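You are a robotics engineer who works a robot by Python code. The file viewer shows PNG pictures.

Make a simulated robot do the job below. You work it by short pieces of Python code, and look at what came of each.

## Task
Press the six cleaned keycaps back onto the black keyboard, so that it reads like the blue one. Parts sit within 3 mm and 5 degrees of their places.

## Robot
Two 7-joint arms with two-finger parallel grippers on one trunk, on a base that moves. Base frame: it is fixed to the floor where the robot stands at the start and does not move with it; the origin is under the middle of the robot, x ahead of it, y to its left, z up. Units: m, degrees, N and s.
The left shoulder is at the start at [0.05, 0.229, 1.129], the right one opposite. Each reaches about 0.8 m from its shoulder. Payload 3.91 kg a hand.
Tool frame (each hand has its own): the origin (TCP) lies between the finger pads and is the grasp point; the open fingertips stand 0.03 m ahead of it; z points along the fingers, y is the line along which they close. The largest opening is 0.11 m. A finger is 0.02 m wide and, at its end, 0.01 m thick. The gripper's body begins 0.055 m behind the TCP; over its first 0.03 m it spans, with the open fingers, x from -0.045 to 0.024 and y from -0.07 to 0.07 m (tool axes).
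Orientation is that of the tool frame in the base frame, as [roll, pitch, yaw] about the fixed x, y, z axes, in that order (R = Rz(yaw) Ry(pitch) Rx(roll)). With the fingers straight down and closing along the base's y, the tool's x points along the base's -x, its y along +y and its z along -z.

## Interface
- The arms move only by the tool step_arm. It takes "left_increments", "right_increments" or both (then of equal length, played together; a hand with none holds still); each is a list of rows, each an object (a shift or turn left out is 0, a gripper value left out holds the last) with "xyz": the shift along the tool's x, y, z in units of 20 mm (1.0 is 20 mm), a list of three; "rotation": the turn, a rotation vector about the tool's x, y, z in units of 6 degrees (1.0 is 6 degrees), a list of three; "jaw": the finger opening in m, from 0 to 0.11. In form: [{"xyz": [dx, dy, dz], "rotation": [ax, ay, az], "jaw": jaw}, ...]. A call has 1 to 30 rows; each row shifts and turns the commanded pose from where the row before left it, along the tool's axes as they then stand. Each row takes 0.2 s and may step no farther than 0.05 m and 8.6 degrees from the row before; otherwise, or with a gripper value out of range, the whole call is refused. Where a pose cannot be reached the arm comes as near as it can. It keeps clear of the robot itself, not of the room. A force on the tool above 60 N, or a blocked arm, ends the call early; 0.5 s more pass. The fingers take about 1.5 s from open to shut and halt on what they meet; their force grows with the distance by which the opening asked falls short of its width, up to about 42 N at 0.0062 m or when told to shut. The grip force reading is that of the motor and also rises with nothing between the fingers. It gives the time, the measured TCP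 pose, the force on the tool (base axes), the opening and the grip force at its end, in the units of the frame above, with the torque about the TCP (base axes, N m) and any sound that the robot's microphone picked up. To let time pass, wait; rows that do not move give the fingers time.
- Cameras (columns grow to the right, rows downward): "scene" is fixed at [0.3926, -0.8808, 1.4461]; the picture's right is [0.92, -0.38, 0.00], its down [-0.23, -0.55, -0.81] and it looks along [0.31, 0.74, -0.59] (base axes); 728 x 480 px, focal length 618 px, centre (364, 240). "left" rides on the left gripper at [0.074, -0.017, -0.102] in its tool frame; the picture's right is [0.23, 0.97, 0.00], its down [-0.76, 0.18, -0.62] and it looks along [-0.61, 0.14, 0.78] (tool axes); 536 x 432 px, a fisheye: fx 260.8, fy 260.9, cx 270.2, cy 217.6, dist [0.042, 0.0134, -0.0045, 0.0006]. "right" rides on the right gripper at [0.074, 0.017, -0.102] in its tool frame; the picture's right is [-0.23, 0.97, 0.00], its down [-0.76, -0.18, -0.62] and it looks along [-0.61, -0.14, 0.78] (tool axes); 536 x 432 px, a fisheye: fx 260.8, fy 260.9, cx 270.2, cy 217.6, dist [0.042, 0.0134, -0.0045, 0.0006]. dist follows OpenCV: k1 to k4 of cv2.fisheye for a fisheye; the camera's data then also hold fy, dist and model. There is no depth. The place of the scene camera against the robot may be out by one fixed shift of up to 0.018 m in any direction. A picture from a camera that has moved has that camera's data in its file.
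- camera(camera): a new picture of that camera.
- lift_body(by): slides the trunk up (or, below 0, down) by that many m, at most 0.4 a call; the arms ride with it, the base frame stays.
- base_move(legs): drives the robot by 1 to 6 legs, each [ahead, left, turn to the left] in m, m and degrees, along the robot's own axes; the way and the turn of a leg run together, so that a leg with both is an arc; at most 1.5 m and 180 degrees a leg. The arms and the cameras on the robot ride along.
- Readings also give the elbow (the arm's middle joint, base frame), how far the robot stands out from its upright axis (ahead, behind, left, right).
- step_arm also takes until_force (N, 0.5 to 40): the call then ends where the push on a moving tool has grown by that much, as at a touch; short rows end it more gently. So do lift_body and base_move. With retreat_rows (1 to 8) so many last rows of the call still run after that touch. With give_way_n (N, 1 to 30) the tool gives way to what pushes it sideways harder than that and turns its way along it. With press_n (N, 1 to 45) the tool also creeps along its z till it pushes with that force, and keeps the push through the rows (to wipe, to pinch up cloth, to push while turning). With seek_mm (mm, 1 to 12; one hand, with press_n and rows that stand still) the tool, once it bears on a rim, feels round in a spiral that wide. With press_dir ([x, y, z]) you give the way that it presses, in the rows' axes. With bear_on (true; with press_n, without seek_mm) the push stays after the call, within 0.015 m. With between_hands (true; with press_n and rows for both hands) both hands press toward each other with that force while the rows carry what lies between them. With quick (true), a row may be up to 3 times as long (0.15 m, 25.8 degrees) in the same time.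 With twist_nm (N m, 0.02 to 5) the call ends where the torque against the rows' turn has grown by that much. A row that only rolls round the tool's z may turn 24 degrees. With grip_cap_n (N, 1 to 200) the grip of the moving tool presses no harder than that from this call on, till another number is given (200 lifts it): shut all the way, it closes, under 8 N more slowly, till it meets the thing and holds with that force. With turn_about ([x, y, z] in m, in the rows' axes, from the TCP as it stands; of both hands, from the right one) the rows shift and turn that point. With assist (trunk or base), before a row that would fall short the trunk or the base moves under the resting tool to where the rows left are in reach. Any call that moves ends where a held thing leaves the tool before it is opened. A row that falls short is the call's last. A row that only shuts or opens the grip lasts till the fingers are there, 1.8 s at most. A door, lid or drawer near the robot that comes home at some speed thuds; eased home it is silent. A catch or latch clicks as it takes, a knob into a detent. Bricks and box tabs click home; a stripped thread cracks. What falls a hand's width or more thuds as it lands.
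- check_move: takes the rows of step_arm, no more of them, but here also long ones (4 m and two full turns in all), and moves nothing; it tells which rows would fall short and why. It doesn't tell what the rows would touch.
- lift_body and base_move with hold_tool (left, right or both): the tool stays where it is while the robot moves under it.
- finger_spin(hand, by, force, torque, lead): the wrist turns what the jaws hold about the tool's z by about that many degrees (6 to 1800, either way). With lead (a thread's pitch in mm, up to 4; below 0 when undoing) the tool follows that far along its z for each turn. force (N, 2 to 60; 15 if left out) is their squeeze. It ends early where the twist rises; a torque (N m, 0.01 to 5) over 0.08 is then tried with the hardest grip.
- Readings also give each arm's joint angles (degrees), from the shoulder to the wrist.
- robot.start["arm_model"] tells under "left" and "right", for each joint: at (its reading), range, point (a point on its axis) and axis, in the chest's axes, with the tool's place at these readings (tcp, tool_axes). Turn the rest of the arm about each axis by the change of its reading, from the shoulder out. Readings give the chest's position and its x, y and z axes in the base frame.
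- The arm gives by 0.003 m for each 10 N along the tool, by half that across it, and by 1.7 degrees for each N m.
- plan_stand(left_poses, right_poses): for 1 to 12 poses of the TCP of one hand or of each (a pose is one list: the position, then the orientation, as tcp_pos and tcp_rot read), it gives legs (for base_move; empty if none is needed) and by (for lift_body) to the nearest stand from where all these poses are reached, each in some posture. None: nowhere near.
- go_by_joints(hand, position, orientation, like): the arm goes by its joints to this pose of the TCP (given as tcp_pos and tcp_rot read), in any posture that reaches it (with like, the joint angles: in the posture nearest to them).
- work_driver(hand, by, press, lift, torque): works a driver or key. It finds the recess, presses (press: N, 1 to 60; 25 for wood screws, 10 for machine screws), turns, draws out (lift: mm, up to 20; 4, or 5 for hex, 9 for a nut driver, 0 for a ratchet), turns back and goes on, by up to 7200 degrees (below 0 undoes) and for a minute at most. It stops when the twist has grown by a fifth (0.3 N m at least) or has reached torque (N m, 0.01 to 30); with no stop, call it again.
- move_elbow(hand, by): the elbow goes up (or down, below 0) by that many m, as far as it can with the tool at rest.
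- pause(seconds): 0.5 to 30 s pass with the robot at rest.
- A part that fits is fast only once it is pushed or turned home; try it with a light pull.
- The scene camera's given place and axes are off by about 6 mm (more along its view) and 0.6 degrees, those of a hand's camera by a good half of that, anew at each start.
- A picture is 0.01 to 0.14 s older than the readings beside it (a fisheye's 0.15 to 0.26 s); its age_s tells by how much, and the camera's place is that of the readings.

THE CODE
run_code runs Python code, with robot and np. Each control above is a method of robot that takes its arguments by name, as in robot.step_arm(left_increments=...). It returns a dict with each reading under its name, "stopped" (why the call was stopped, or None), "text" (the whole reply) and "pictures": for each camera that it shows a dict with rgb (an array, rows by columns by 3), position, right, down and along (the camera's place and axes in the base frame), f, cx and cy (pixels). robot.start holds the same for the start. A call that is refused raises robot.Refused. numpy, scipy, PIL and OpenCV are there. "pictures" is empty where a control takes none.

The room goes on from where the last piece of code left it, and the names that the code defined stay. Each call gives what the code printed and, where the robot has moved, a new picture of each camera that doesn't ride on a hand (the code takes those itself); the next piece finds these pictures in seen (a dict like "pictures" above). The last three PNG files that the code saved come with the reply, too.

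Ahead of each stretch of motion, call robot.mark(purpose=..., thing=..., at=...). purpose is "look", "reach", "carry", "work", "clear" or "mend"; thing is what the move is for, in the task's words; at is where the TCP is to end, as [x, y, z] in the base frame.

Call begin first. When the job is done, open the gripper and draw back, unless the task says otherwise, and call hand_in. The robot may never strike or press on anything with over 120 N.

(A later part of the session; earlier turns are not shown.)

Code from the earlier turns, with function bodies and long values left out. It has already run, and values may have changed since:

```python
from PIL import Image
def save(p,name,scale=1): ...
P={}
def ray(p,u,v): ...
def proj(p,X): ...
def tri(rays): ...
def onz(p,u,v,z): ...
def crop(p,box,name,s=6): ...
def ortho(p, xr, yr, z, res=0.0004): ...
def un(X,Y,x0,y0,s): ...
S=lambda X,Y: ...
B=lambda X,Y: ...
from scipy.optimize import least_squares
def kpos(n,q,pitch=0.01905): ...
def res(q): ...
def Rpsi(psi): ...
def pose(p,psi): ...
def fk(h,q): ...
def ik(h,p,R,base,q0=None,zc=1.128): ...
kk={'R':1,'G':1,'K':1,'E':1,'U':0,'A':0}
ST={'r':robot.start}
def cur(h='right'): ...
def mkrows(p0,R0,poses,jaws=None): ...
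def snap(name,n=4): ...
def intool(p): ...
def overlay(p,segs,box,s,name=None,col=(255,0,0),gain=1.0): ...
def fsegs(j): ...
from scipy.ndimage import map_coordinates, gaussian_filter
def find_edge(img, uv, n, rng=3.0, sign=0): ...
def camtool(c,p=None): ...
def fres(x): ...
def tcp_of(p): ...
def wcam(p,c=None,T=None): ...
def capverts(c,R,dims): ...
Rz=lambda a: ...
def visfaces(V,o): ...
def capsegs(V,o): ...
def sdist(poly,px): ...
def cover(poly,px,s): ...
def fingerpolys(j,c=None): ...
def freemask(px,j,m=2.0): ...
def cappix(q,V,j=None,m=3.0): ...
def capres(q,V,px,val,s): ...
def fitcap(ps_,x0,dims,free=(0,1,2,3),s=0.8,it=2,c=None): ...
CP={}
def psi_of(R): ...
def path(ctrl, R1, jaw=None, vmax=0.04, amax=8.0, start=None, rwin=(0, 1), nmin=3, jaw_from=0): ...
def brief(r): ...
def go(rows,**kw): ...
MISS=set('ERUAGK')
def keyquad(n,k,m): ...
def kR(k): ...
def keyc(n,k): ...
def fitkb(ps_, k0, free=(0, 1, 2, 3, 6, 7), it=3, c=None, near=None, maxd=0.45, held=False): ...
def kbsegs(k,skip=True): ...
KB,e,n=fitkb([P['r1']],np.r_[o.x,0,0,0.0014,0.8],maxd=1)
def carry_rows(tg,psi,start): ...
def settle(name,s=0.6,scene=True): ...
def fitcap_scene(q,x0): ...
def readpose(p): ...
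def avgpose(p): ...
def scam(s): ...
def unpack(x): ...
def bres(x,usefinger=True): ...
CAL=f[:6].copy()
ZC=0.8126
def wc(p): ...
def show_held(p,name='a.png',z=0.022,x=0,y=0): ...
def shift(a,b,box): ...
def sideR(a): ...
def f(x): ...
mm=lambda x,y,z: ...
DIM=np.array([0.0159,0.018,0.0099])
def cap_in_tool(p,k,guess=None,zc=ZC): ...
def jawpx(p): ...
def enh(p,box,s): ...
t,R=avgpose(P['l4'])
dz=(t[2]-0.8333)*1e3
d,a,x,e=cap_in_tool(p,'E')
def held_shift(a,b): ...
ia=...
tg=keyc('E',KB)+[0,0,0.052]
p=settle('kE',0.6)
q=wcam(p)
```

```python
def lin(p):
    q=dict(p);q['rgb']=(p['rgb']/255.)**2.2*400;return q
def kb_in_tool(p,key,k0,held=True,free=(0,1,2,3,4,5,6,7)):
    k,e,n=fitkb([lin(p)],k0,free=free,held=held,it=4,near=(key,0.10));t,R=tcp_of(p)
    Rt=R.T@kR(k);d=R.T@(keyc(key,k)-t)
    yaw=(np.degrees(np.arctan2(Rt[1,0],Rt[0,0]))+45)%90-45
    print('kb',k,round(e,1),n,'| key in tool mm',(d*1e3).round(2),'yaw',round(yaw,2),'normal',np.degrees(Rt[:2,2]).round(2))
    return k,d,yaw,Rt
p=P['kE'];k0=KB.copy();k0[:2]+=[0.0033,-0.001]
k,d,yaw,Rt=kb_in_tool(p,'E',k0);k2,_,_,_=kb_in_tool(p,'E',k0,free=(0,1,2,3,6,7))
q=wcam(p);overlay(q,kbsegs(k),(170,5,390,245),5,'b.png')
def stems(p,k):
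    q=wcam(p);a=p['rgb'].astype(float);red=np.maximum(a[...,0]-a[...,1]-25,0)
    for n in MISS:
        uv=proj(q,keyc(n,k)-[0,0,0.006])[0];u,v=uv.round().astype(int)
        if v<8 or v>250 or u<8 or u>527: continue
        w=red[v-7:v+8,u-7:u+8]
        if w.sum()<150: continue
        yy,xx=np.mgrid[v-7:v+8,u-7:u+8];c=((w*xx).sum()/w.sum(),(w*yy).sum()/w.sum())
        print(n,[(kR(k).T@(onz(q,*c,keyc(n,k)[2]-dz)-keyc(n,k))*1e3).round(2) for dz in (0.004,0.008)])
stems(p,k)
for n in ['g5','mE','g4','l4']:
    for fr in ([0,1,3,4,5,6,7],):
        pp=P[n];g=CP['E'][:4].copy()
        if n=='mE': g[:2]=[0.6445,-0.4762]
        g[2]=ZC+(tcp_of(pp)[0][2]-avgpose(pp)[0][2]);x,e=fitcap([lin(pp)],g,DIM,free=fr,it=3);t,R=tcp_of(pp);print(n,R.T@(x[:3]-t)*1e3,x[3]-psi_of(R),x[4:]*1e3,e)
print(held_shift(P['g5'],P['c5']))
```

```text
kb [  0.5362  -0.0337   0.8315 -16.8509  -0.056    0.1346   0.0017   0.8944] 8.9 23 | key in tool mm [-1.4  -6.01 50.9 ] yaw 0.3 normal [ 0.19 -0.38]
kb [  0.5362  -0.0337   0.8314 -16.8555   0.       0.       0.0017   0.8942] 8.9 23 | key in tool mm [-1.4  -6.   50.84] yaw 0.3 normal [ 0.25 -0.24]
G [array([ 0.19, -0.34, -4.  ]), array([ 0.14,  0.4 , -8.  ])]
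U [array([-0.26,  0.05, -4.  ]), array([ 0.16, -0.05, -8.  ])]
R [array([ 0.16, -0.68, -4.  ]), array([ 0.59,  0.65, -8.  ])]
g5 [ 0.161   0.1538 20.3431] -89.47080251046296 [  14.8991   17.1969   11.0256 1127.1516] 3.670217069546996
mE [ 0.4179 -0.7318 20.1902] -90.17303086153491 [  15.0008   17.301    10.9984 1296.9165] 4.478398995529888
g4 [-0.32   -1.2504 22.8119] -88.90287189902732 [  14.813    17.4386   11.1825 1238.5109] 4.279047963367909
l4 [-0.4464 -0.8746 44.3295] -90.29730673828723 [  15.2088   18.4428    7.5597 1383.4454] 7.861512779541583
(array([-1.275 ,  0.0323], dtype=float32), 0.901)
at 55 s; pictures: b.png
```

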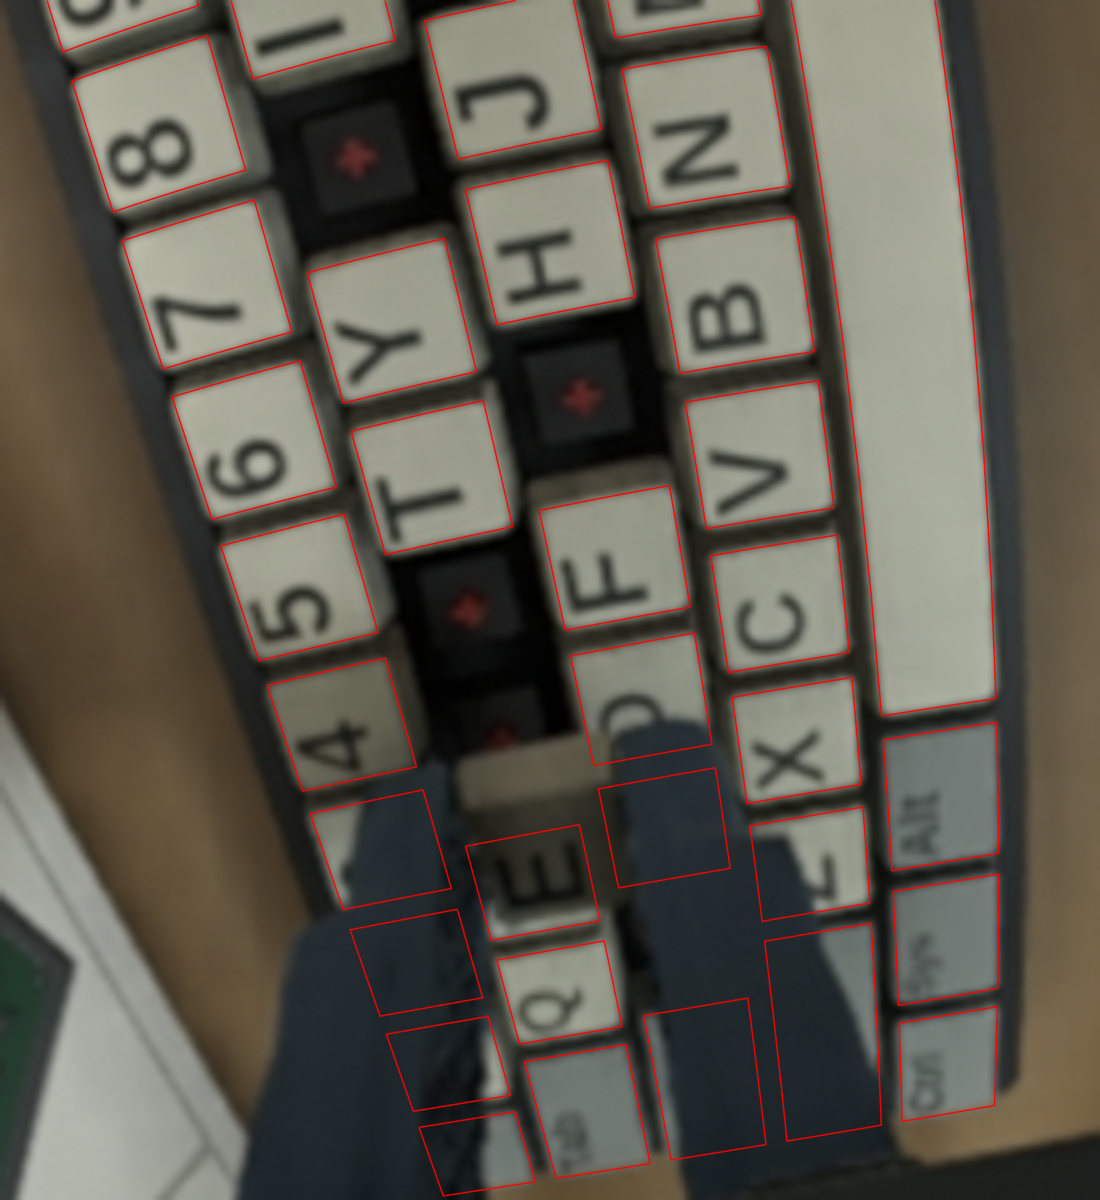

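```python
DIM=np.array([0.0157,0.018,0.0099]);KB=k2.copy()
def samp(q,X):
    uv=proj(q,X);return map_coordinates(np.log(q['rgb'].astype(float).mean(2)+8),[uv[:,1],uv[:,0]],order=3)
gg=np.stack(np.meshgrid(np.arange(-4.0,6.6,0.25),np.arange(-3.5,6.6,0.25)),-1).reshape(-1,2)*1e-3;G3=np.c_[gg,np.zeros(len(gg))]
Bq=np.c_[np.ones(len(gg)),gg*200,(gg*200)**2,gg[:,0]*gg[:,1]*4e4];Bq=np.linalg.qr(Bq)[0]
def nrm(v): v=v-Bq@(Bq.T@v);return v/np.linalg.norm(v)
TPL={}
def make_tpl(k,p,g):
    x,e=fitcap([p],g,DIM,free=[0,1,3,4,5,6,7],it=3);TPL[k]=nrm(samp(wcam(p),G3@Rz(x[3]).T+x[:3]));return x
def letter_pose(k,p,z,a0,x0=(0,0),freez=False):
    # cap top centre in the tool frame, by its letter ; a = cap's up minus the hand's psi
    q=camtool(CAL,p);F=np.diag([-1,1,-1.]);img=np.log(q['rgb'].astype(float).mean(2)+8)
    from scipy.ndimage import spline_filter;img=spline_filter(img)
    def f(y):
        uv=proj(q,G3@(F@Rz(a0+y[2])).T+[y[0]*1e-3,y[1]*1e-3,z+(y[3]*1e-3 if freez else 0)])
        return nrm(map_coordinates(img,[uv[:,1],uv[:,0]],order=3,prefilter=False))-TPL[k]
    best=min(([x0[0]+i,x0[1]+j,0,0] for i in np.arange(-3,3.1,.75) for j in np.arange(-3,3.1,.75)),key=lambda y:np.sum(f(y)**2))
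    o=least_squares(f,best[:4 if freez else 3],diff_step=None);return o.x.round(2),round(1-o.cost,3)
for n,g in [('hE2',[0.6445,-0.475,ZC,-133.5]),('r3',[0.644,-0.476,ZC,-133.5])]:
    print(make_tpl('E',P[n],np.array(g)))
    for m in ['g5','c5','l5','kE']: print(m,letter_pose('E',P[m],0.0205,-90),letter_pose('E',P[m],0.0205,-90,freez=True))
make_tpl('E',P['hE2'],np.array([0.6445,-0.475,ZC,-133.5]))
def rel_move(dxyz,rv=(0,0,0),n=5,jaw=None,lat_first=True):
    # shift in mm and turn in degrees (tool axes); sideways part leads, eased
    w=np.sin(np.pi*(np.arange(n)+0.6)/(n+0.1));w/=w.sum();l=w.copy()
    if lat_first and n>3: m=n-2;l=np.r_[np.sin(np.pi*(np.arange(m)+0.6)/(m+0.1)),0,0];l/=l.sum()
    rows_=[{'xyz':mm(dxyz[0]*b,dxyz[1]*b,dxyz[2]*a),'rotation':(np.array(rv)*b/6).tolist()} for a,b in zip(w,l)]
    if jaw is not None: rows_[0]['jaw']=jaw
    return rows_
```

```text
[   0.6447   -0.4747    0.8126 -134.1155    0.0159    0.018     0.0095    0.901 ]
g5 (array([ 0.49,  0.15, -0.6 ]), np.float64(0.985)) (array([ 0.79,  0.19, -0.6 , -0.5 ]), np.float64(0.985))
c5 (array([ 0.67, -0.54, -0.28]), np.float64(0.987)) (array([ 0.58, -0.55, -0.28,  0.15]), np.float64(0.987))
l5 (array([ 0.68, -0.54, -0.36]), np.float64(0.987)) (array([ 0.64, -0.54, -0.36,  0.05]), np.float64(0.987))
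kE (array([ 0.65, -0.49, -0.98]), np.float64(0.98)) (array([ 0.74, -0.48, -0.98, -0.14]), np.float64(0.98))
[   0.6453   -0.4761    0.8126 -132.8564    0.0162    0.0184    0.0088    0.7601]
g5 (array([0.31, 0.08, 0.84]), np.float64(0.925)) (array([ 0.39,  0.09,  0.84, -0.14]), np.float64(0.925))
c5 (array([ 0.5 , -0.61,  1.19]), np.float64(0.934)) (array([ 0.17, -0.66,  1.19,  0.54]), np.float64(0.934))
l5 (array([ 0.5 , -0.61,  1.09]), np.float64(0.93)) (array([ 0.25, -0.65,  1.09,  0.41]), np.float64(0.93))
kE (array([ 0.45, -0.55,  0.22]), np.float64(0.935)) (array([ 0.39, -0.56,  0.22,  0.1 ]), np.float64(0.935))
at 55 s; pictures: none, as the robot has not moved
```

```python
robot.mark(purpose='carry',thing='keycap E',at=(keyc('E',KB)+[0,0,0.0305]).tolist())
go(rel_move([-2.0,-5.5,18.3],n=6))
p=settle('kE2',0.6);k,d,yaw,Rt=kb_in_tool(p,'E',KB);print(letter_pose('E',p,0.0205,-90))
q=wcam(p);overlay(q,kbsegs(k,False),(200,70,360,220),7,'b.png');
```

```text
{'time_s': 56.0, 'stopped': None, 'right_tcp_pos': [0.5722, 0.0258, 0.8629], 'right_tcp_rot': [-179.7, -0.1, -106.3], 'right_ft_force': [0.4, 0.0, -0.2], 'right_torque': [-0.01, -0.02, -0.01], 'right_grip_width': 0.0175, 'right_grasp_force': 11.8, 'right_joint angles': [77.9, -3.8, -89.7, 78.3, 77.7, -88.9, 8.9], 'right_elbow': [0.5129, -0.2655, 1.0644]}
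   right joints allow a turn about the tool's z of: [180.0, -180.0]
kE2 cam-tcp [0.5721 0.0272 0.8633] [-179.85   -0.22 -106.38] read [0.5722, 0.0257, 0.8629] [-179.7, -0.1, -106.3] 0.0175 [-0.21, -0.05, 0.13] [-0.4, 1.0, 0.1]
kb [  0.5356  -0.0326   0.8313 -16.6479  -0.0678   0.1461   0.0017   0.9113] 8.7 23 | key in tool mm [ 0.97 -1.18 32.12] yaw 0.27 normal [ 0.15 -0.29]
(array([ 0.66, -0.5 , -0.78]), np.float64(0.982))
at 57 s; pictures: scene, b.png
```

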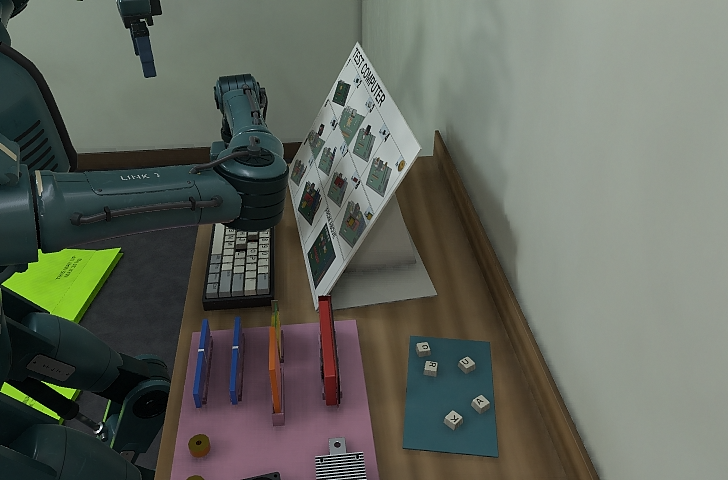

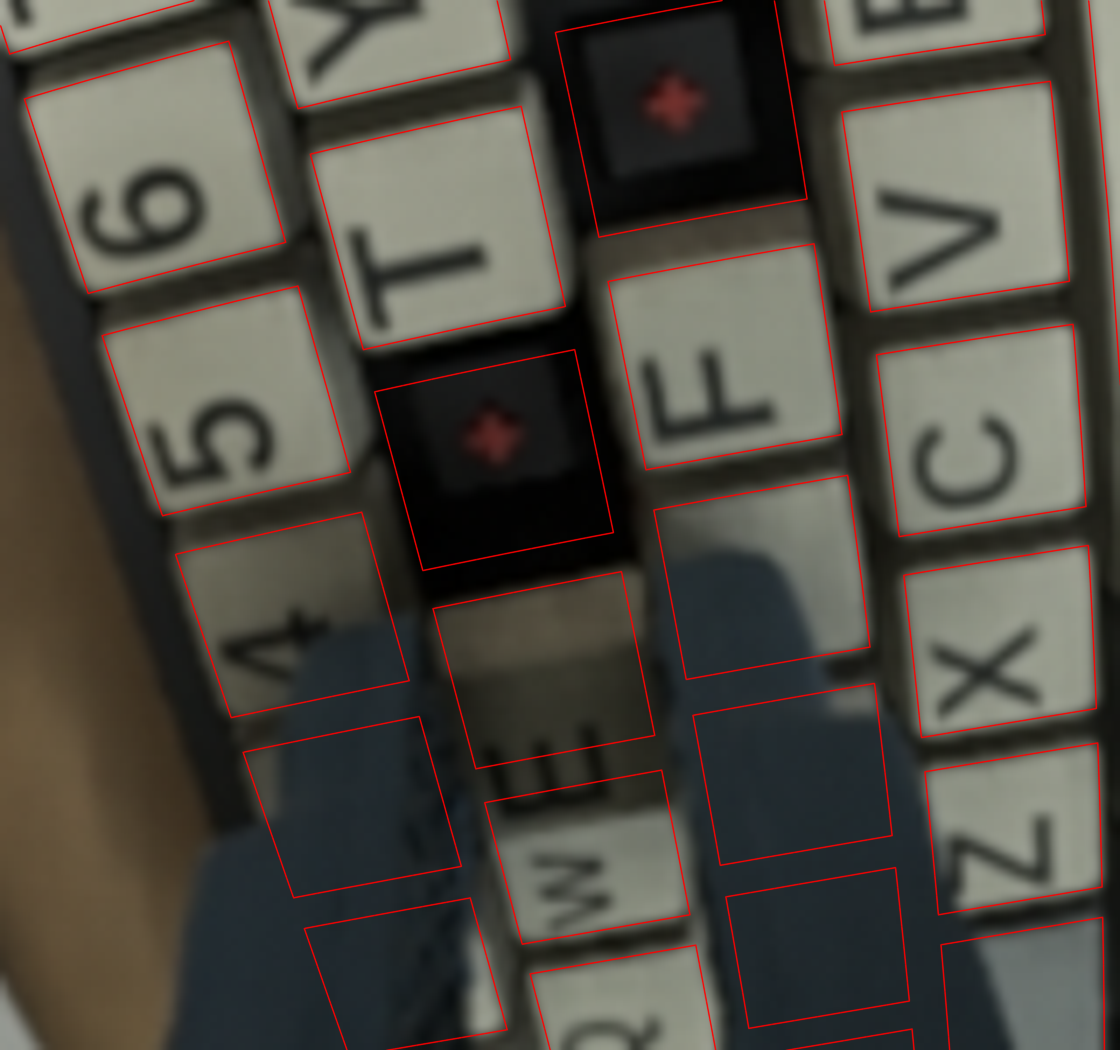

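```python
go([{'xyz':mm(0.3,-0.7,0.5)},{'xyz':mm(0,0,0.7)},{'xyz':mm(0,0,0.6)}],until_force=2.5)
p=settle('kE3',0.6);k,d,yaw,Rt=kb_in_tool(p,'E',KB);print(letter_pose('E',p,0.0205,-90))
q=wcam(p);overlay(q,kbsegs(k,False),(200,70,360,220),7,'b.png');
```

```text
{'time_s': 57.4, 'stopped': None, 'right_tcp_pos': [0.5738, 0.0259, 0.8628], 'right_tcp_rot': [-179.7, -0.1, -106.3], 'right_ft_force': [0.2, -0.7, 0.2], 'right_torque': [0.01, 0.01, -0.01], 'right_grip_width': 0.0175, 'right_grasp_force': 12.8, 'right_joint angles': [77.8, -3.7, -89.7, 78.0, 77.7, -88.8, 8.5], 'right_elbow': [0.5161, -0.2673, 1.0657]}
   right joints allow a turn about the tool's z of: [170.0, -180.0]
kE3 cam-tcp [0.5742 0.0257 0.8625] [-179.72   -0.23 -106.44] read [0.5735, 0.0261, 0.8626] [-179.7, -0.1, -106.3] 0.0175 [-0.08, -0.03, -0.17] [0.2, 0.2, 0.5]
kb [  0.536   -0.0334   0.8319 -16.6916  -0.0918   0.0839   0.0018   0.9375] 9.6 21 | key in tool mm [ 0.75  0.77 30.77] yaw 0.25 normal [ 0.14 -0.36]
(array([ 0.66, -0.49, -1.  ]), np.float64(0.981))
at 58 s; pictures: scene, b.png
```

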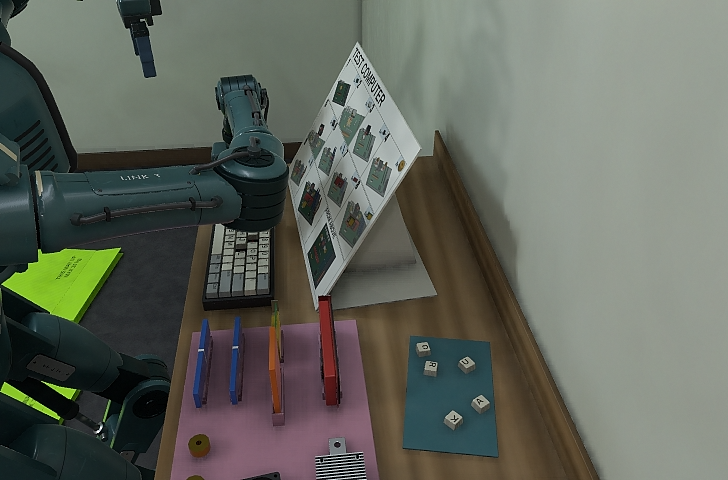

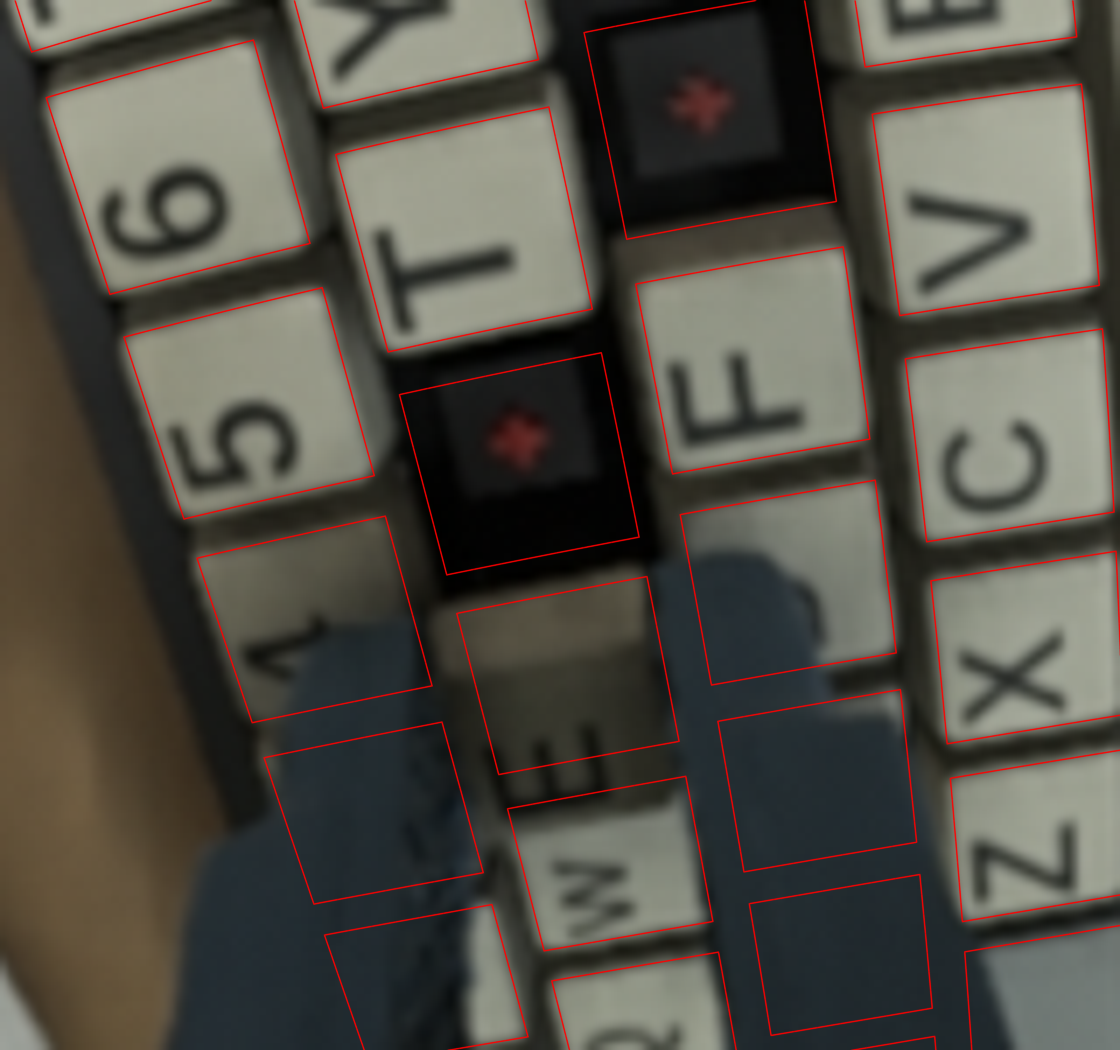

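```python
go([{'xyz':mm(0.05,0.55,0.2)},{'xyz':mm(0.05,0.55,0.3)},{}])
p=settle('kE4',0.6);k,d,yaw,Rt=kb_in_tool(p,'E',KB);print(letter_pose('E',p,0.0205,-90))
p=settle('kE5',0.5);k,d,yaw,Rt=kb_in_tool(p,'E',KB)
```

```text
{'time_s': 58.7, 'stopped': None, 'right_tcp_pos': [0.5715, 0.0274, 0.8613], 'right_tcp_rot': [-179.7, -0.1, -106.4], 'right_ft_force': [1.6, 0.1, -0.1], 'right_torque': [0.02, 0.0, -0.01], 'right_grip_width': 0.0175, 'right_grasp_force': 12.8, 'right_joint angles': [77.7, -3.8, -89.8, 78.2, 77.5, -88.8, 8.9], 'right_elbow': [0.5161, -0.2673, 1.0657]}
   right joints allow a turn about the tool's z of: [180.0, -180.0]
kE4 cam-tcp [0.5715 0.0264 0.8607] [-179.74   -0.29 -106.49] read [0.5714, 0.0274, 0.8613] [-179.7, -0.1, -106.3] 0.0175 [0.51, -0.5, 1.01] [1.9, -0.8, 1.3]
kb [  0.535   -0.0334   0.8307 -16.7439  -0.1517   0.0681   0.0017   0.9172] 9.5 21 | key in tool mm [ 1.   -1.12 30.23] yaw 0.25 normal [ 0.14 -0.33]
(array([ 0.66, -0.5 , -0.98]), np.float64(0.981))
kE5 cam-tcp [0.5715 0.0264 0.8607] [-179.74   -0.29 -106.5 ] read [0.5714, 0.0274, 0.8613] [-179.7, -0.1, -106.3] 0.0175 [1.19, -0.65, 0.98] [0.9, -0.1, 0.8]
kb [  0.535   -0.0334   0.8307 -16.7398  -0.1684   0.0867   0.0017   0.9201] 9.1 21 | key in tool mm [ 1.   -1.12 30.23] yaw 0.24 normal [ 0.12 -0.35]
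at 60 s; pictures: scene
```

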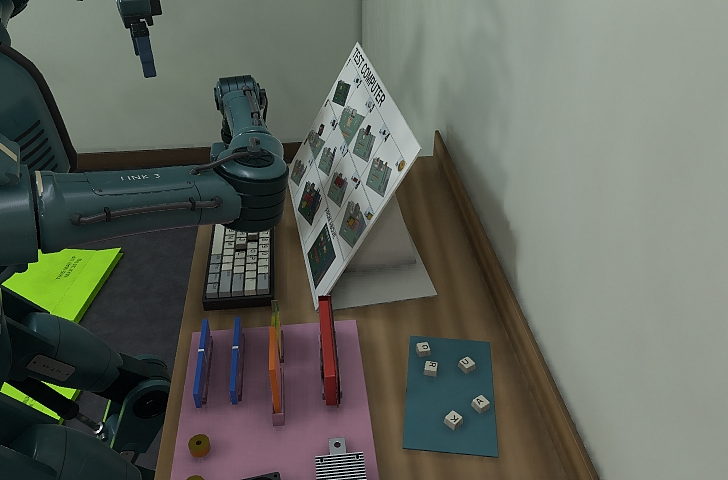

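```python
go([{'xyz':mm(0.15,-0.35,0)},{'xyz':mm(0.15,-0.3,0)}])
p=settle('kE6',0.6);k,d,yaw,Rt=kb_in_tool(p,'E',KB);print(letter_pose('E',p,0.0205,-90))
```

```text
{'time_s': 60.3, 'stopped': None, 'right_tcp_pos': [0.5713, 0.0275, 0.8613], 'right_tcp_rot': [-179.7, -0.1, -106.3], 'right_ft_force': [0.9, 1.5, -0.1], 'right_torque': [0.0, 0.04, 0.01], 'right_grip_width': 0.0175, 'right_grasp_force': 11.9, 'right_joint angles': [77.7, -3.8, -89.8, 78.3, 77.6, -88.8, 8.9], 'right_elbow': [0.5161, -0.2673, 1.0657]}
   right joints allow a turn about the tool's z of: [180.0, -180.0]
kE6 cam-tcp [0.5715 0.0264 0.8608] [-179.78   -0.3  -106.48] read [0.5714, 0.0274, 0.8613] [-179.8, -0.1, -106.3] 0.0175 [0.05, 0.15, 0.02] [-0.7, -0.5, 0.7]
kb [  0.535   -0.0334   0.8308 -16.7589  -0.194    0.0861   0.0017   0.9256] 9.1 21 | key in tool mm [ 1.   -1.24 30.27] yaw 0.28 normal [ 0.11 -0.31]
(array([ 0.65, -0.5 , -1.08]), np.float64(0.982))
at 61 s; pictures: scene
```

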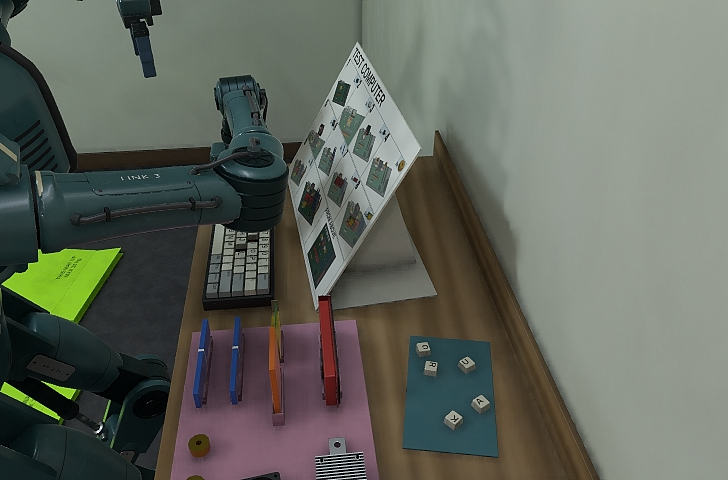

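```python
go([{'xyz':mm(0.1,-0.3,0.05)},{'xyz':mm(0.1,-0.3,0.05)}])
p=settle('kE7',0.6);k,d,yaw,Rt=kb_in_tool(p,'E',KB);print(letter_pose('E',p,0.0205,-90))
```

```text
{'time_s': 61.4, 'stopped': None, 'right_tcp_pos': [0.5733, 0.0255, 0.8634], 'right_tcp_rot': [-179.7, -0.1, -106.3], 'right_ft_force': [-0.7, 0.4, 0.4], 'right_torque': [-0.01, 0.0, -0.01], 'right_grip_width': 0.0175, 'right_grasp_force': 12.6, 'right_joint angles': [77.7, -3.6, -89.7, 78.4, 77.6, -88.8, 8.8], 'right_elbow': [0.511, -0.268, 1.0644]}
   right joints allow a turn about the tool's z of: [180.0, -180.0]
kE7 cam-tcp [0.573  0.0263 0.8613] [-179.75   -0.27 -106.49] read [0.5734, 0.0256, 0.8634] [-179.7, -0.1, -106.3] 0.0175 [0.05, 0.1, 0.22] [-0.2, -0.2, 0.6]
kb [  0.5359  -0.0322   0.8312 -16.773   -0.1407   0.007    0.0017   0.9309] 8.9 21 | key in tool mm [-0.15 -0.27 30.27] yaw 0.28 normal [ 0.13 -0.26]
(array([ 0.65, -0.49, -0.96]), np.float64(0.982))
at 62 s; pictures: scene
```

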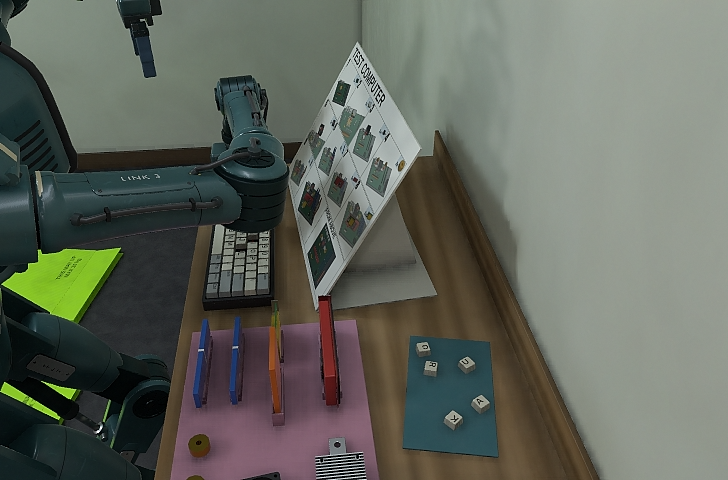

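```python
go([{'xyz':mm(-0.6,0.15,0)}])
p=settle('kE8',0.5);k,d,yaw,Rt=kb_in_tool(p,'E',KB);lp=letter_pose('E',p,0.0205,-90)[0];err=d[:2]*1e3-lp[:2];print(err)
if np.abs(err).max()<0.7:
    go([{'jaw':0.021}])
    p=settle('rE',0.6);k,d,yaw,Rt=kb_in_tool(p,'E',KB)
    for z in (0.024,0.027,0.030): print(z,letter_pose('E',p,z,-90))
    print(letter_pose('E',p,0.027,-90,freez=True))
Image.fromarray(enh(p,(210,90,350,220),8)).save('a.png')
```

```text
{'time_s': 62.3, 'stopped': None, 'right_tcp_pos': [0.5733, 0.0256, 0.8634], 'right_tcp_rot': [-179.7, -0.1, -106.3], 'right_ft_force': [-0.3, 0.9, 0.1], 'right_torque': [0.03, -0.02, 0.01], 'right_grip_width': 0.0175, 'right_grasp_force': 12.1, 'right_joint angles': [77.7, -3.6, -89.8, 78.4, 77.6, -88.8, 8.8], 'right_elbow': [0.511, -0.268, 1.0644]}
   right joints allow a turn about the tool's z of: [180.0, -180.0]
kE8 cam-tcp [0.5729 0.0264 0.8613] [-179.75   -0.26 -106.48] read [0.5733, 0.0257, 0.8634] [-179.7, -0.1, -106.3] 0.0175 [-0.34, 0.25, -0.15] [0.2, 0.2, -0.1]
kb [  0.5359  -0.0322   0.8313 -16.7537  -0.2053   0.1769   0.0017   0.9301] 8.3 21 | key in tool mm [-0.08 -0.33 30.33] yaw 0.27 normal [ 0.06 -0.43]
[-0.7277  0.1657]
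at 63 s; pictures: scene, a.png
```

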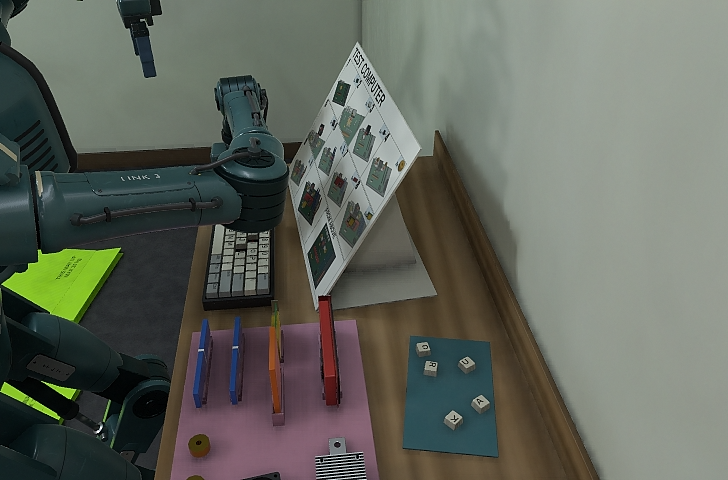

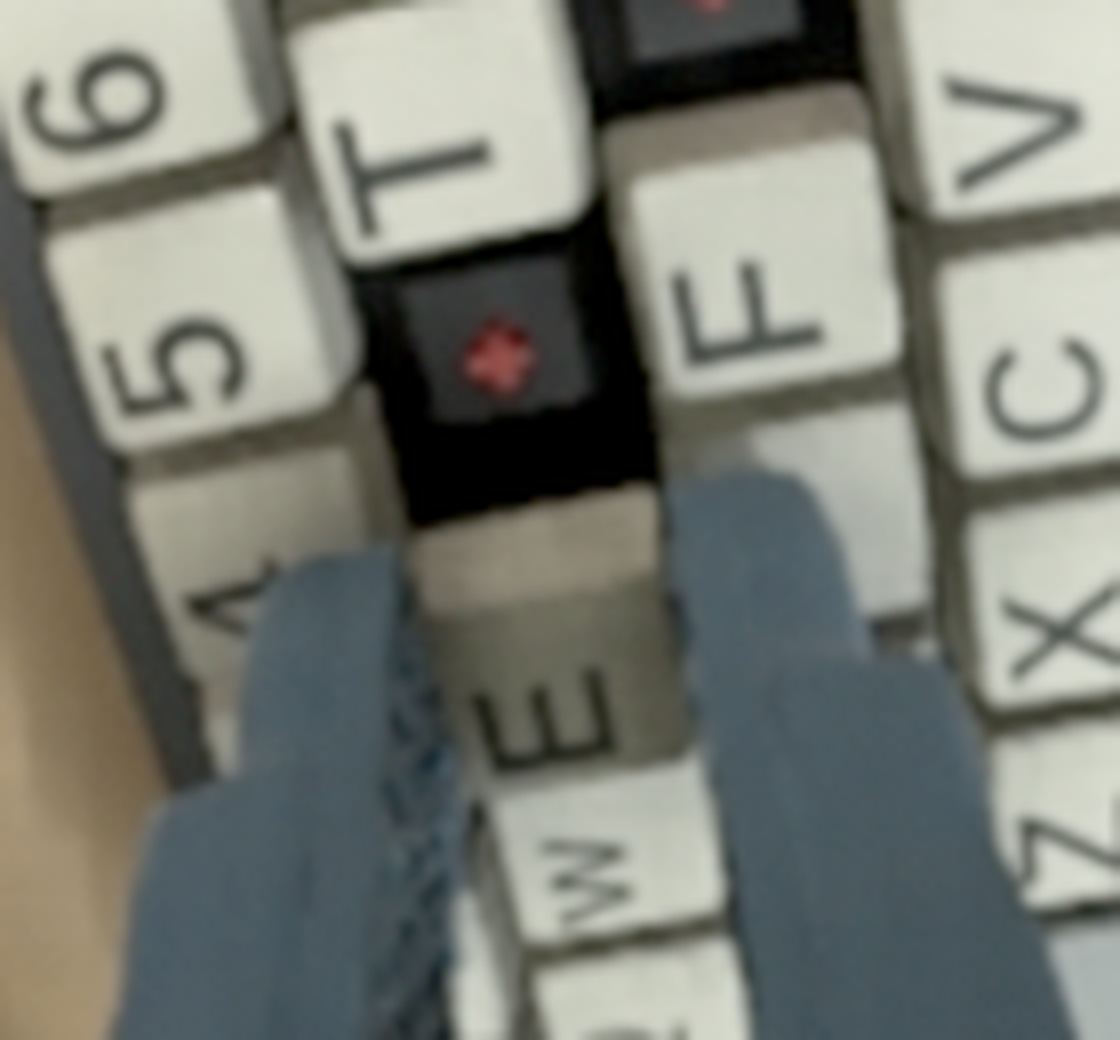

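```python
go([{'jaw':0.021}])
p=settle('rE',0.6);k,d,yaw,Rt=kb_in_tool(p,'E',KB)
for z in (0.024,0.027,0.030): print(z,letter_pose('E',p,z,-90))
print(letter_pose('E',p,0.027,-90,freez=True))
Image.fromarray(enh(p,(210,90,350,220),8)).save('a.png')
```

```text
{'time_s': 63.4, 'stopped': None, 'right_tcp_pos': [0.5733, 0.0256, 0.8634], 'right_tcp_rot': [-179.7, -0.1, -106.3], 'right_ft_force': [0.5, -0.9, 0.1], 'right_torque': [-0.01, -0.01, -0.02], 'right_grip_width': 0.0214, 'right_grasp_force': 0.0, 'right_joint angles': [77.7, -3.6, -89.8, 78.4, 77.6, -88.8, 8.8], 'right_elbow': [0.511, -0.268, 1.0644]}
   right_mean force: [0.07, 0.13, 0.33]
   right joints allow a turn about the tool's z of: [180.0, -180.0]
rE cam-tcp [0.5729 0.0264 0.8613] [-179.75   -0.26 -106.49] read [0.5733, 0.0256, 0.8634] [-179.7, -0.1, -106.3] 0.0214 [-0.02, 0.22, -0.02] [-0.2, 0.6, -0.1]
kb [  0.5359  -0.0321   0.8313 -16.7593  -0.1806   0.1031   0.0017   0.9254] 8.7 22 | key in tool mm [-0.1  -0.32 30.31] yaw 0.27 normal [ 0.08 -0.35]
0.024 (array([ 2.67, -0.28, -0.69]), np.float64(0.968))
0.027 (array([ 0.93, -0.56, -0.69]), np.float64(0.983))
0.03 (array([-0.8 , -0.84, -0.67]), np.float64(0.985))
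(array([-0.25, -0.75, -0.68,  2.04]), np.float64(0.985))
at 64 s; pictures: scene, a.png
```

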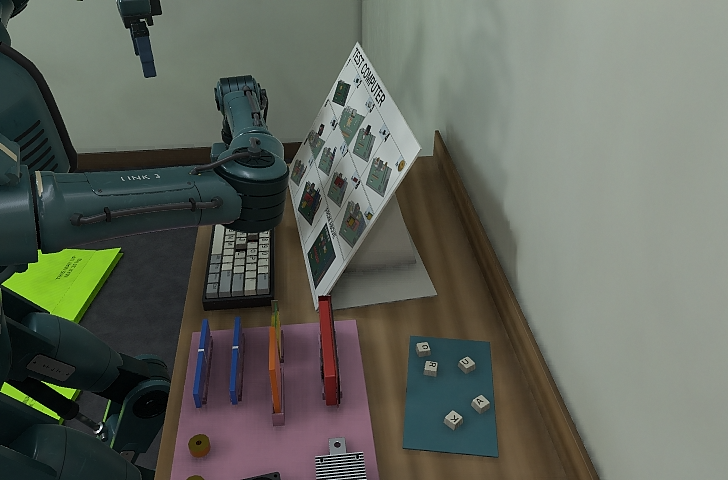

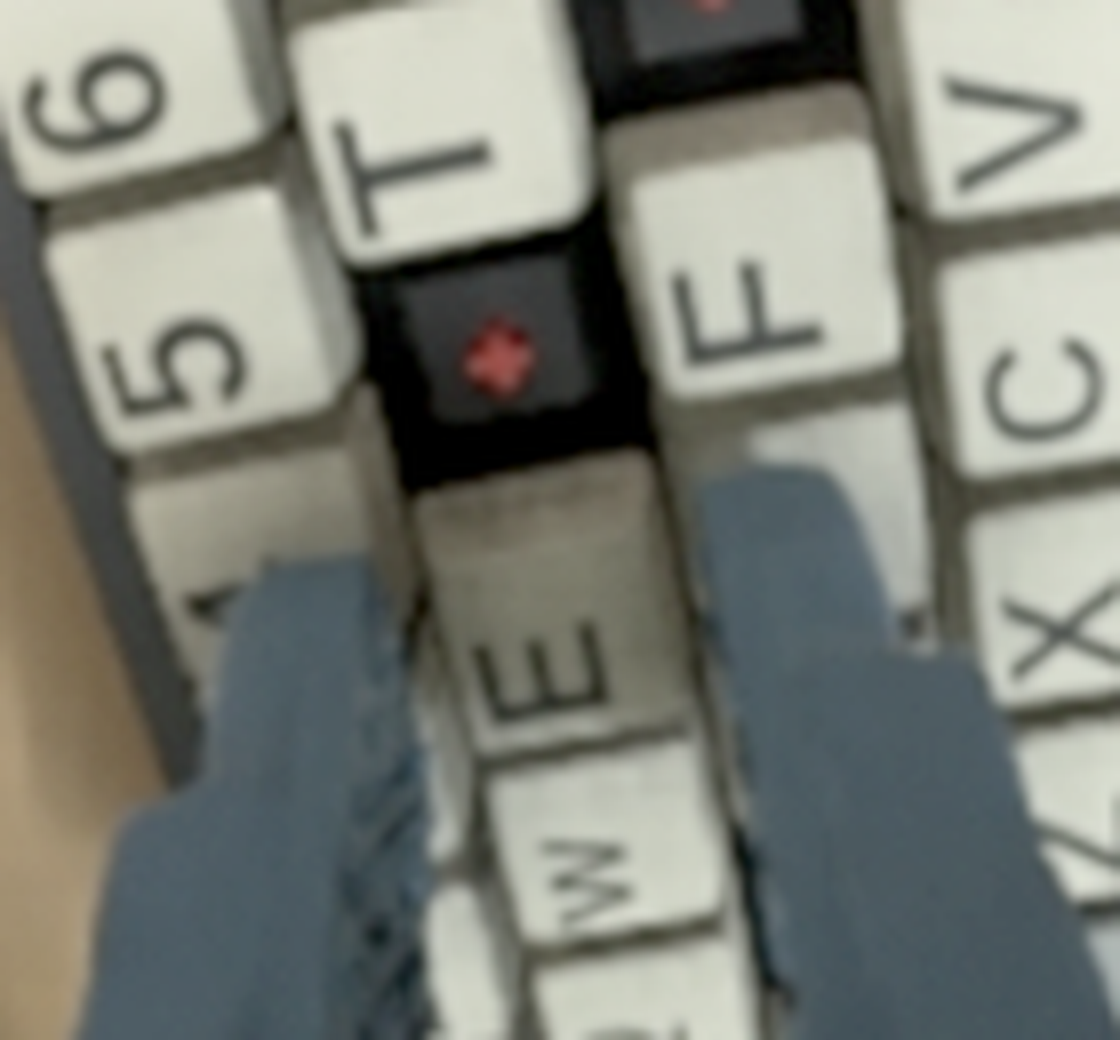

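```python
robot.mark(purpose='work',thing='keycap E',at=(keyc('E',KB)+[0,0,0.030]).tolist())
go([{'xyz':mm(0,0,-3)},{'xyz':mm(0,0,-3)},{'xyz':mm(0,0,-0.5)},{'jaw':0.0}])
p=snap('pE0');k,d,yaw,Rt=kb_in_tool(p,'E',KB,held=False)
go([{'xyz':mm(0,0,1.0)}]*13,until_force=12)
p=settle('pE',0.5);k,d,yaw,Rt=kb_in_tool(p,'E',KB,held=False)
Image.fromarray(np.hstack([enh(P['pE0'],(220,100,340,220),7),enh(p,(220,100,340,220),7)])).save('a.png')
```

```text
{'time_s': 65.4, 'stopped': None, 'right_tcp_pos': [0.5734, 0.0259, 0.8677], 'right_tcp_rot': [-179.8, -0.1, -106.3], 'right_ft_force': [0.2, 0.6, 0.1], 'right_torque': [-0.03, 0.02, -0.01], 'right_grip_width': 0.0, 'right_grasp_force': 28.8, 'right_joint angles': [78.2, -3.5, -89.2, 78.8, 78.0, -89.4, 9.0], 'right_elbow': [0.5158, -0.2701, 1.0676]}
   right joints allow a turn about the tool's z of: [180.0, -180.0]
kb [  0.5367  -0.0337   0.832  -16.7849  -0.1976   0.0682   0.0017   0.9087] 8.6 23 | key in tool mm [-0.04 -0.58 36.88] yaw 0.25 normal [ 0.07 -0.37]
{'time_s': 68.7, 'stopped': "stopped in row 13 (right hand): the force on the tool changed by as much as was asked; the commanded pose now lies on the row's line, as far along as the tool got", 'right_tcp_pos': [0.5738, 0.0264, 0.862], 'right_tcp_rot': [-179.8, -0.1, -106.3], 'right_ft_force': [-0.6, 0.7, 0.7], 'right_torque': [-0.04, -0.02, 0.0], 'right_grip_width': 0.0, 'right_grasp_force': 28.4, 'right_joint angles': [77.5, -3.7, -89.5, 78.0, 77.3, -88.9, 8.5], 'right_elbow': [0.5121, -0.2653, 1.0644]}
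   right joints allow a turn about the tool's z of: [170.0, -180.0]
   heard: snap
   stopped in row 13 (right hand): the force on the tool changed by as much as was asked; the commanded pose now lies on the row's line, as far along as the tool got
pE cam-tcp [0.5747 0.0269 0.861 ] [-179.78   -0.22 -106.49] read [0.5738, 0.0263, 0.862] [-179.8, -0.1, -106.3] 0.0 [-0.29, 0.08, 0.81] [0.7, 0.9, 0.6]
kb [  0.5367  -0.0322   0.831  -16.7427  -0.1598   0.1008   0.0018   0.9226] 8.9 23 | key in tool mm [ 0.77  0.46 30.16] yaw 0.25 normal [ 0.06 -0.32]
at 69 s; pictures: scene, a.png
```

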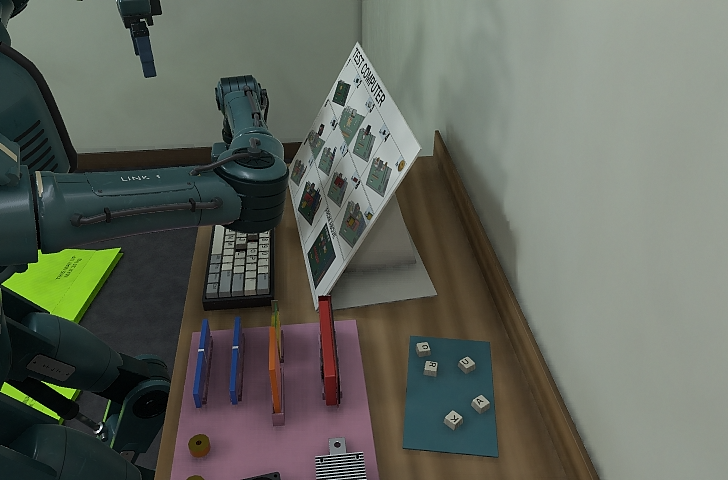

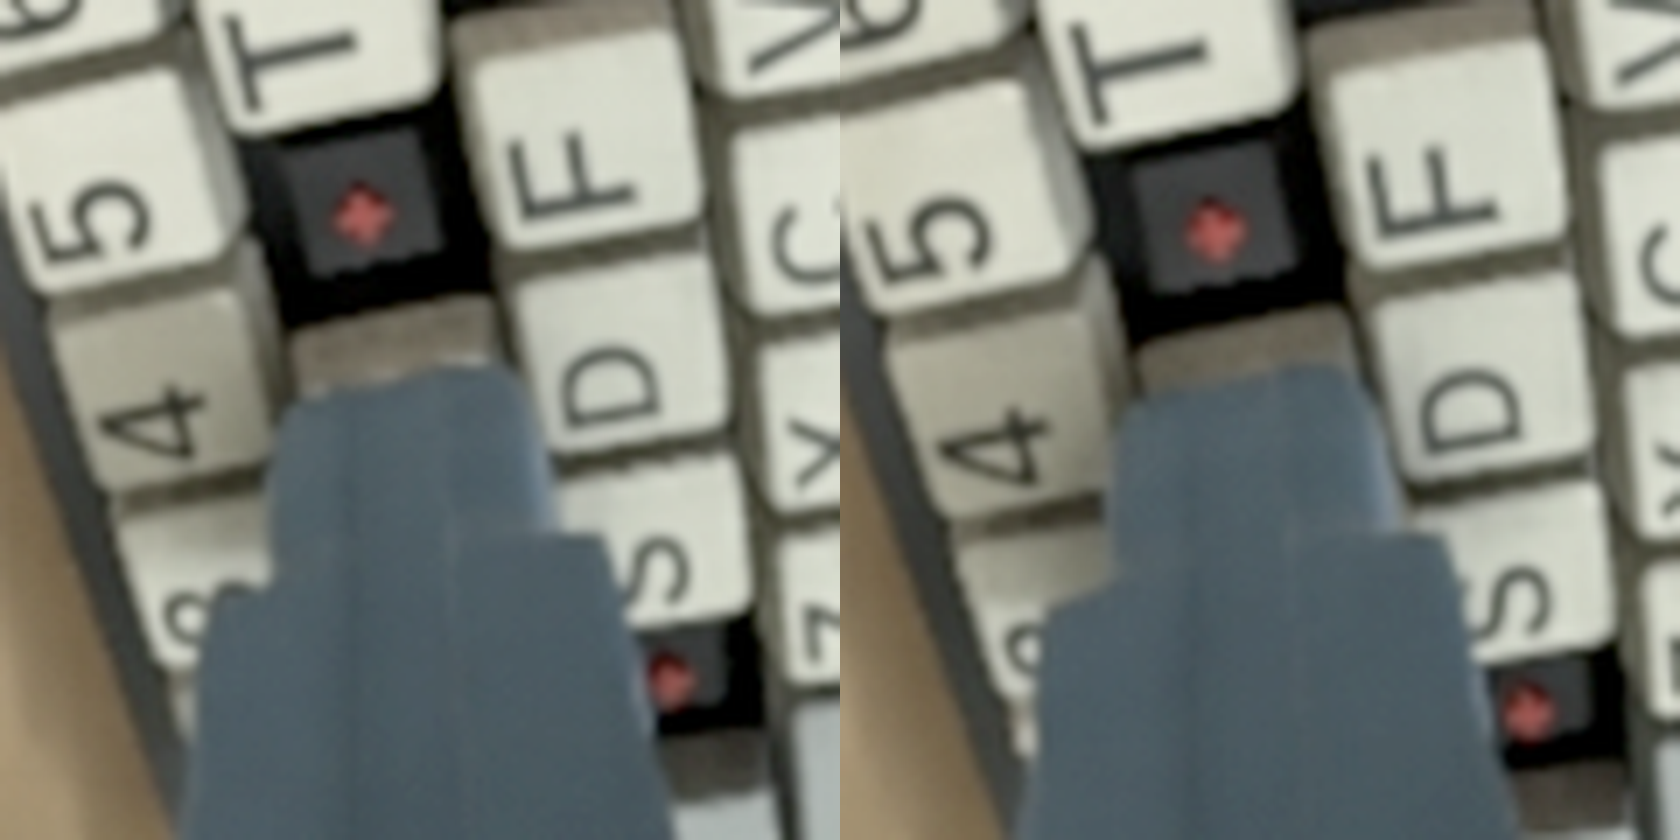

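```python
KB[:6]=[0.5359,-0.0329,0.8313,-16.76,0,0]
for k,vs in {'R':['o2','o3','l4','g5','l2'],'G':['o2','o3','l4','g5','l2'],'U':['o2','o3','l4','g5','l2'],'K':['o2','o3']}.items():
    X=[]
    for v in vs:
        p=P[v];dt=avgpose(p)[0]-tcp_of(p)[0];x,e=fitcap([p],np.r_[CP[k][:2]+[.001,.001],ZC,CP[k][3]]-np.r_[dt,0],DIM,free=[0,1,3,4,5,6],it=3);X.append(x[:4]+np.r_[dt,0])
    print(k,np.mean(X,0),np.std(X,0),np.mean(X,0)[:2]-CP[k][:2]);CP[k][:4]=np.mean(X,0)
CP['A'][:2]+=[0.0008,0.001]
def back_rows(tg,psi,start,jaw=0.026):
    p0=start[0]
    return path([[p0[0],p0[1],0.955],[0.53,min(-0.16,p0[1]-0.1),0.975],[0.565,-0.30,0.985],[tg[0]-0.01,min(tg[1],-0.39),0.95],[tg[0],tg[1],0.90],tg],Rpsi(psi),start=start,vmax=0.04,rwin=(0.06,0.88),jaw=jaw,jaw_from=2)
def reach(k,last):
    tg=np.r_[CP[k][:2],0.855];rw=back_rows(tg,CP[k][3]+90*kk[k],avgpose(P[last]));c=robot.check_move(right_increments=rw)['text'];print(len(rw),c)
    assert 'every row' in c
    robot.mark(purpose='reach',thing='keycap '+k,at=[tg[0],tg[1],0.8335]);go(rw)
    p=settle('h'+k,0.6);d,a,x,e=cap_in_tool(p,k);print('cap in tool',d*1e3,a,x[:4],e)
    x=make_tpl(k,p,x[:4]);t,R=tcp_of(p);d=R.T@(x[:3]-t);a=x[3]-psi_of(R);print('free dims',d*1e3,a,x[4:])
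    q=wcam(p);overlay(q,capsegs(capverts(x[:3],Rz(x[3]),x[4:7]),q['position']),(220,100,350,220),8,'a.png',gain=1.4);save(p,'b.png',2)
    return d,a
d,a=reach('R','pE')
```

```text
R [  0.7018  -0.4016   0.8126 -35.3388] [0.0005 0.0003 0.     0.1163] [0.0014 0.0008]
G [   0.7085   -0.3658    0.8126 -101.8043] [0.0005 0.0003 0.     0.084 ] [0.0015 0.0008]
U [  0.7503  -0.4152   0.8126 100.6558] [0.0006 0.0003 0.     0.1722] [0.0015 0.0006]
K [   0.6878   -0.4878    0.8126 -158.1415] [0.0002 0.0002 0.     0.4324] [0.0014 0.0001]
20 every row is in reach
{'time_s': 73.4, 'stopped': None, 'right_tcp_pos': [0.7031, -0.4013, 0.851], 'right_tcp_rot': [179.9, 0.3, -125.4], 'right_ft_force': [0.6, 0.1, -0.5], 'right_torque': [0.0, 0.0, 0.02], 'right_grip_width': 0.026, 'right_grasp_force': 0.1, 'right_joint angles': [72.7, 47.3, -78.4, 75.4, 79.3, -85.7, -27.1], 'right_elbow': [0.4293, -0.5242, 1.0665]}
   right joints allow a turn about the tool's z of: [200.0, -140.0]
hR cam-tcp [ 0.7027 -0.4008  0.8509] [ 179.82    0.23 -125.41] read [0.703, -0.401, 0.8515] [179.9, 0.3, -125.4] 0.026 [-0.07, -0.11, 0.16] [-0.3, -0.6, 0.1]
cap in tool [ 1.8835 -0.2873 38.6157] -90.70040112824866 [  0.7018  -0.4023   0.8123 -36.1105] 4.873269429965652
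free dims [ 2.205  -0.0271 38.6152] -90.81373694804988 [0.0163 0.0177 0.0093 0.9587]
at 74 s; pictures: scene, a.png, b.png
```

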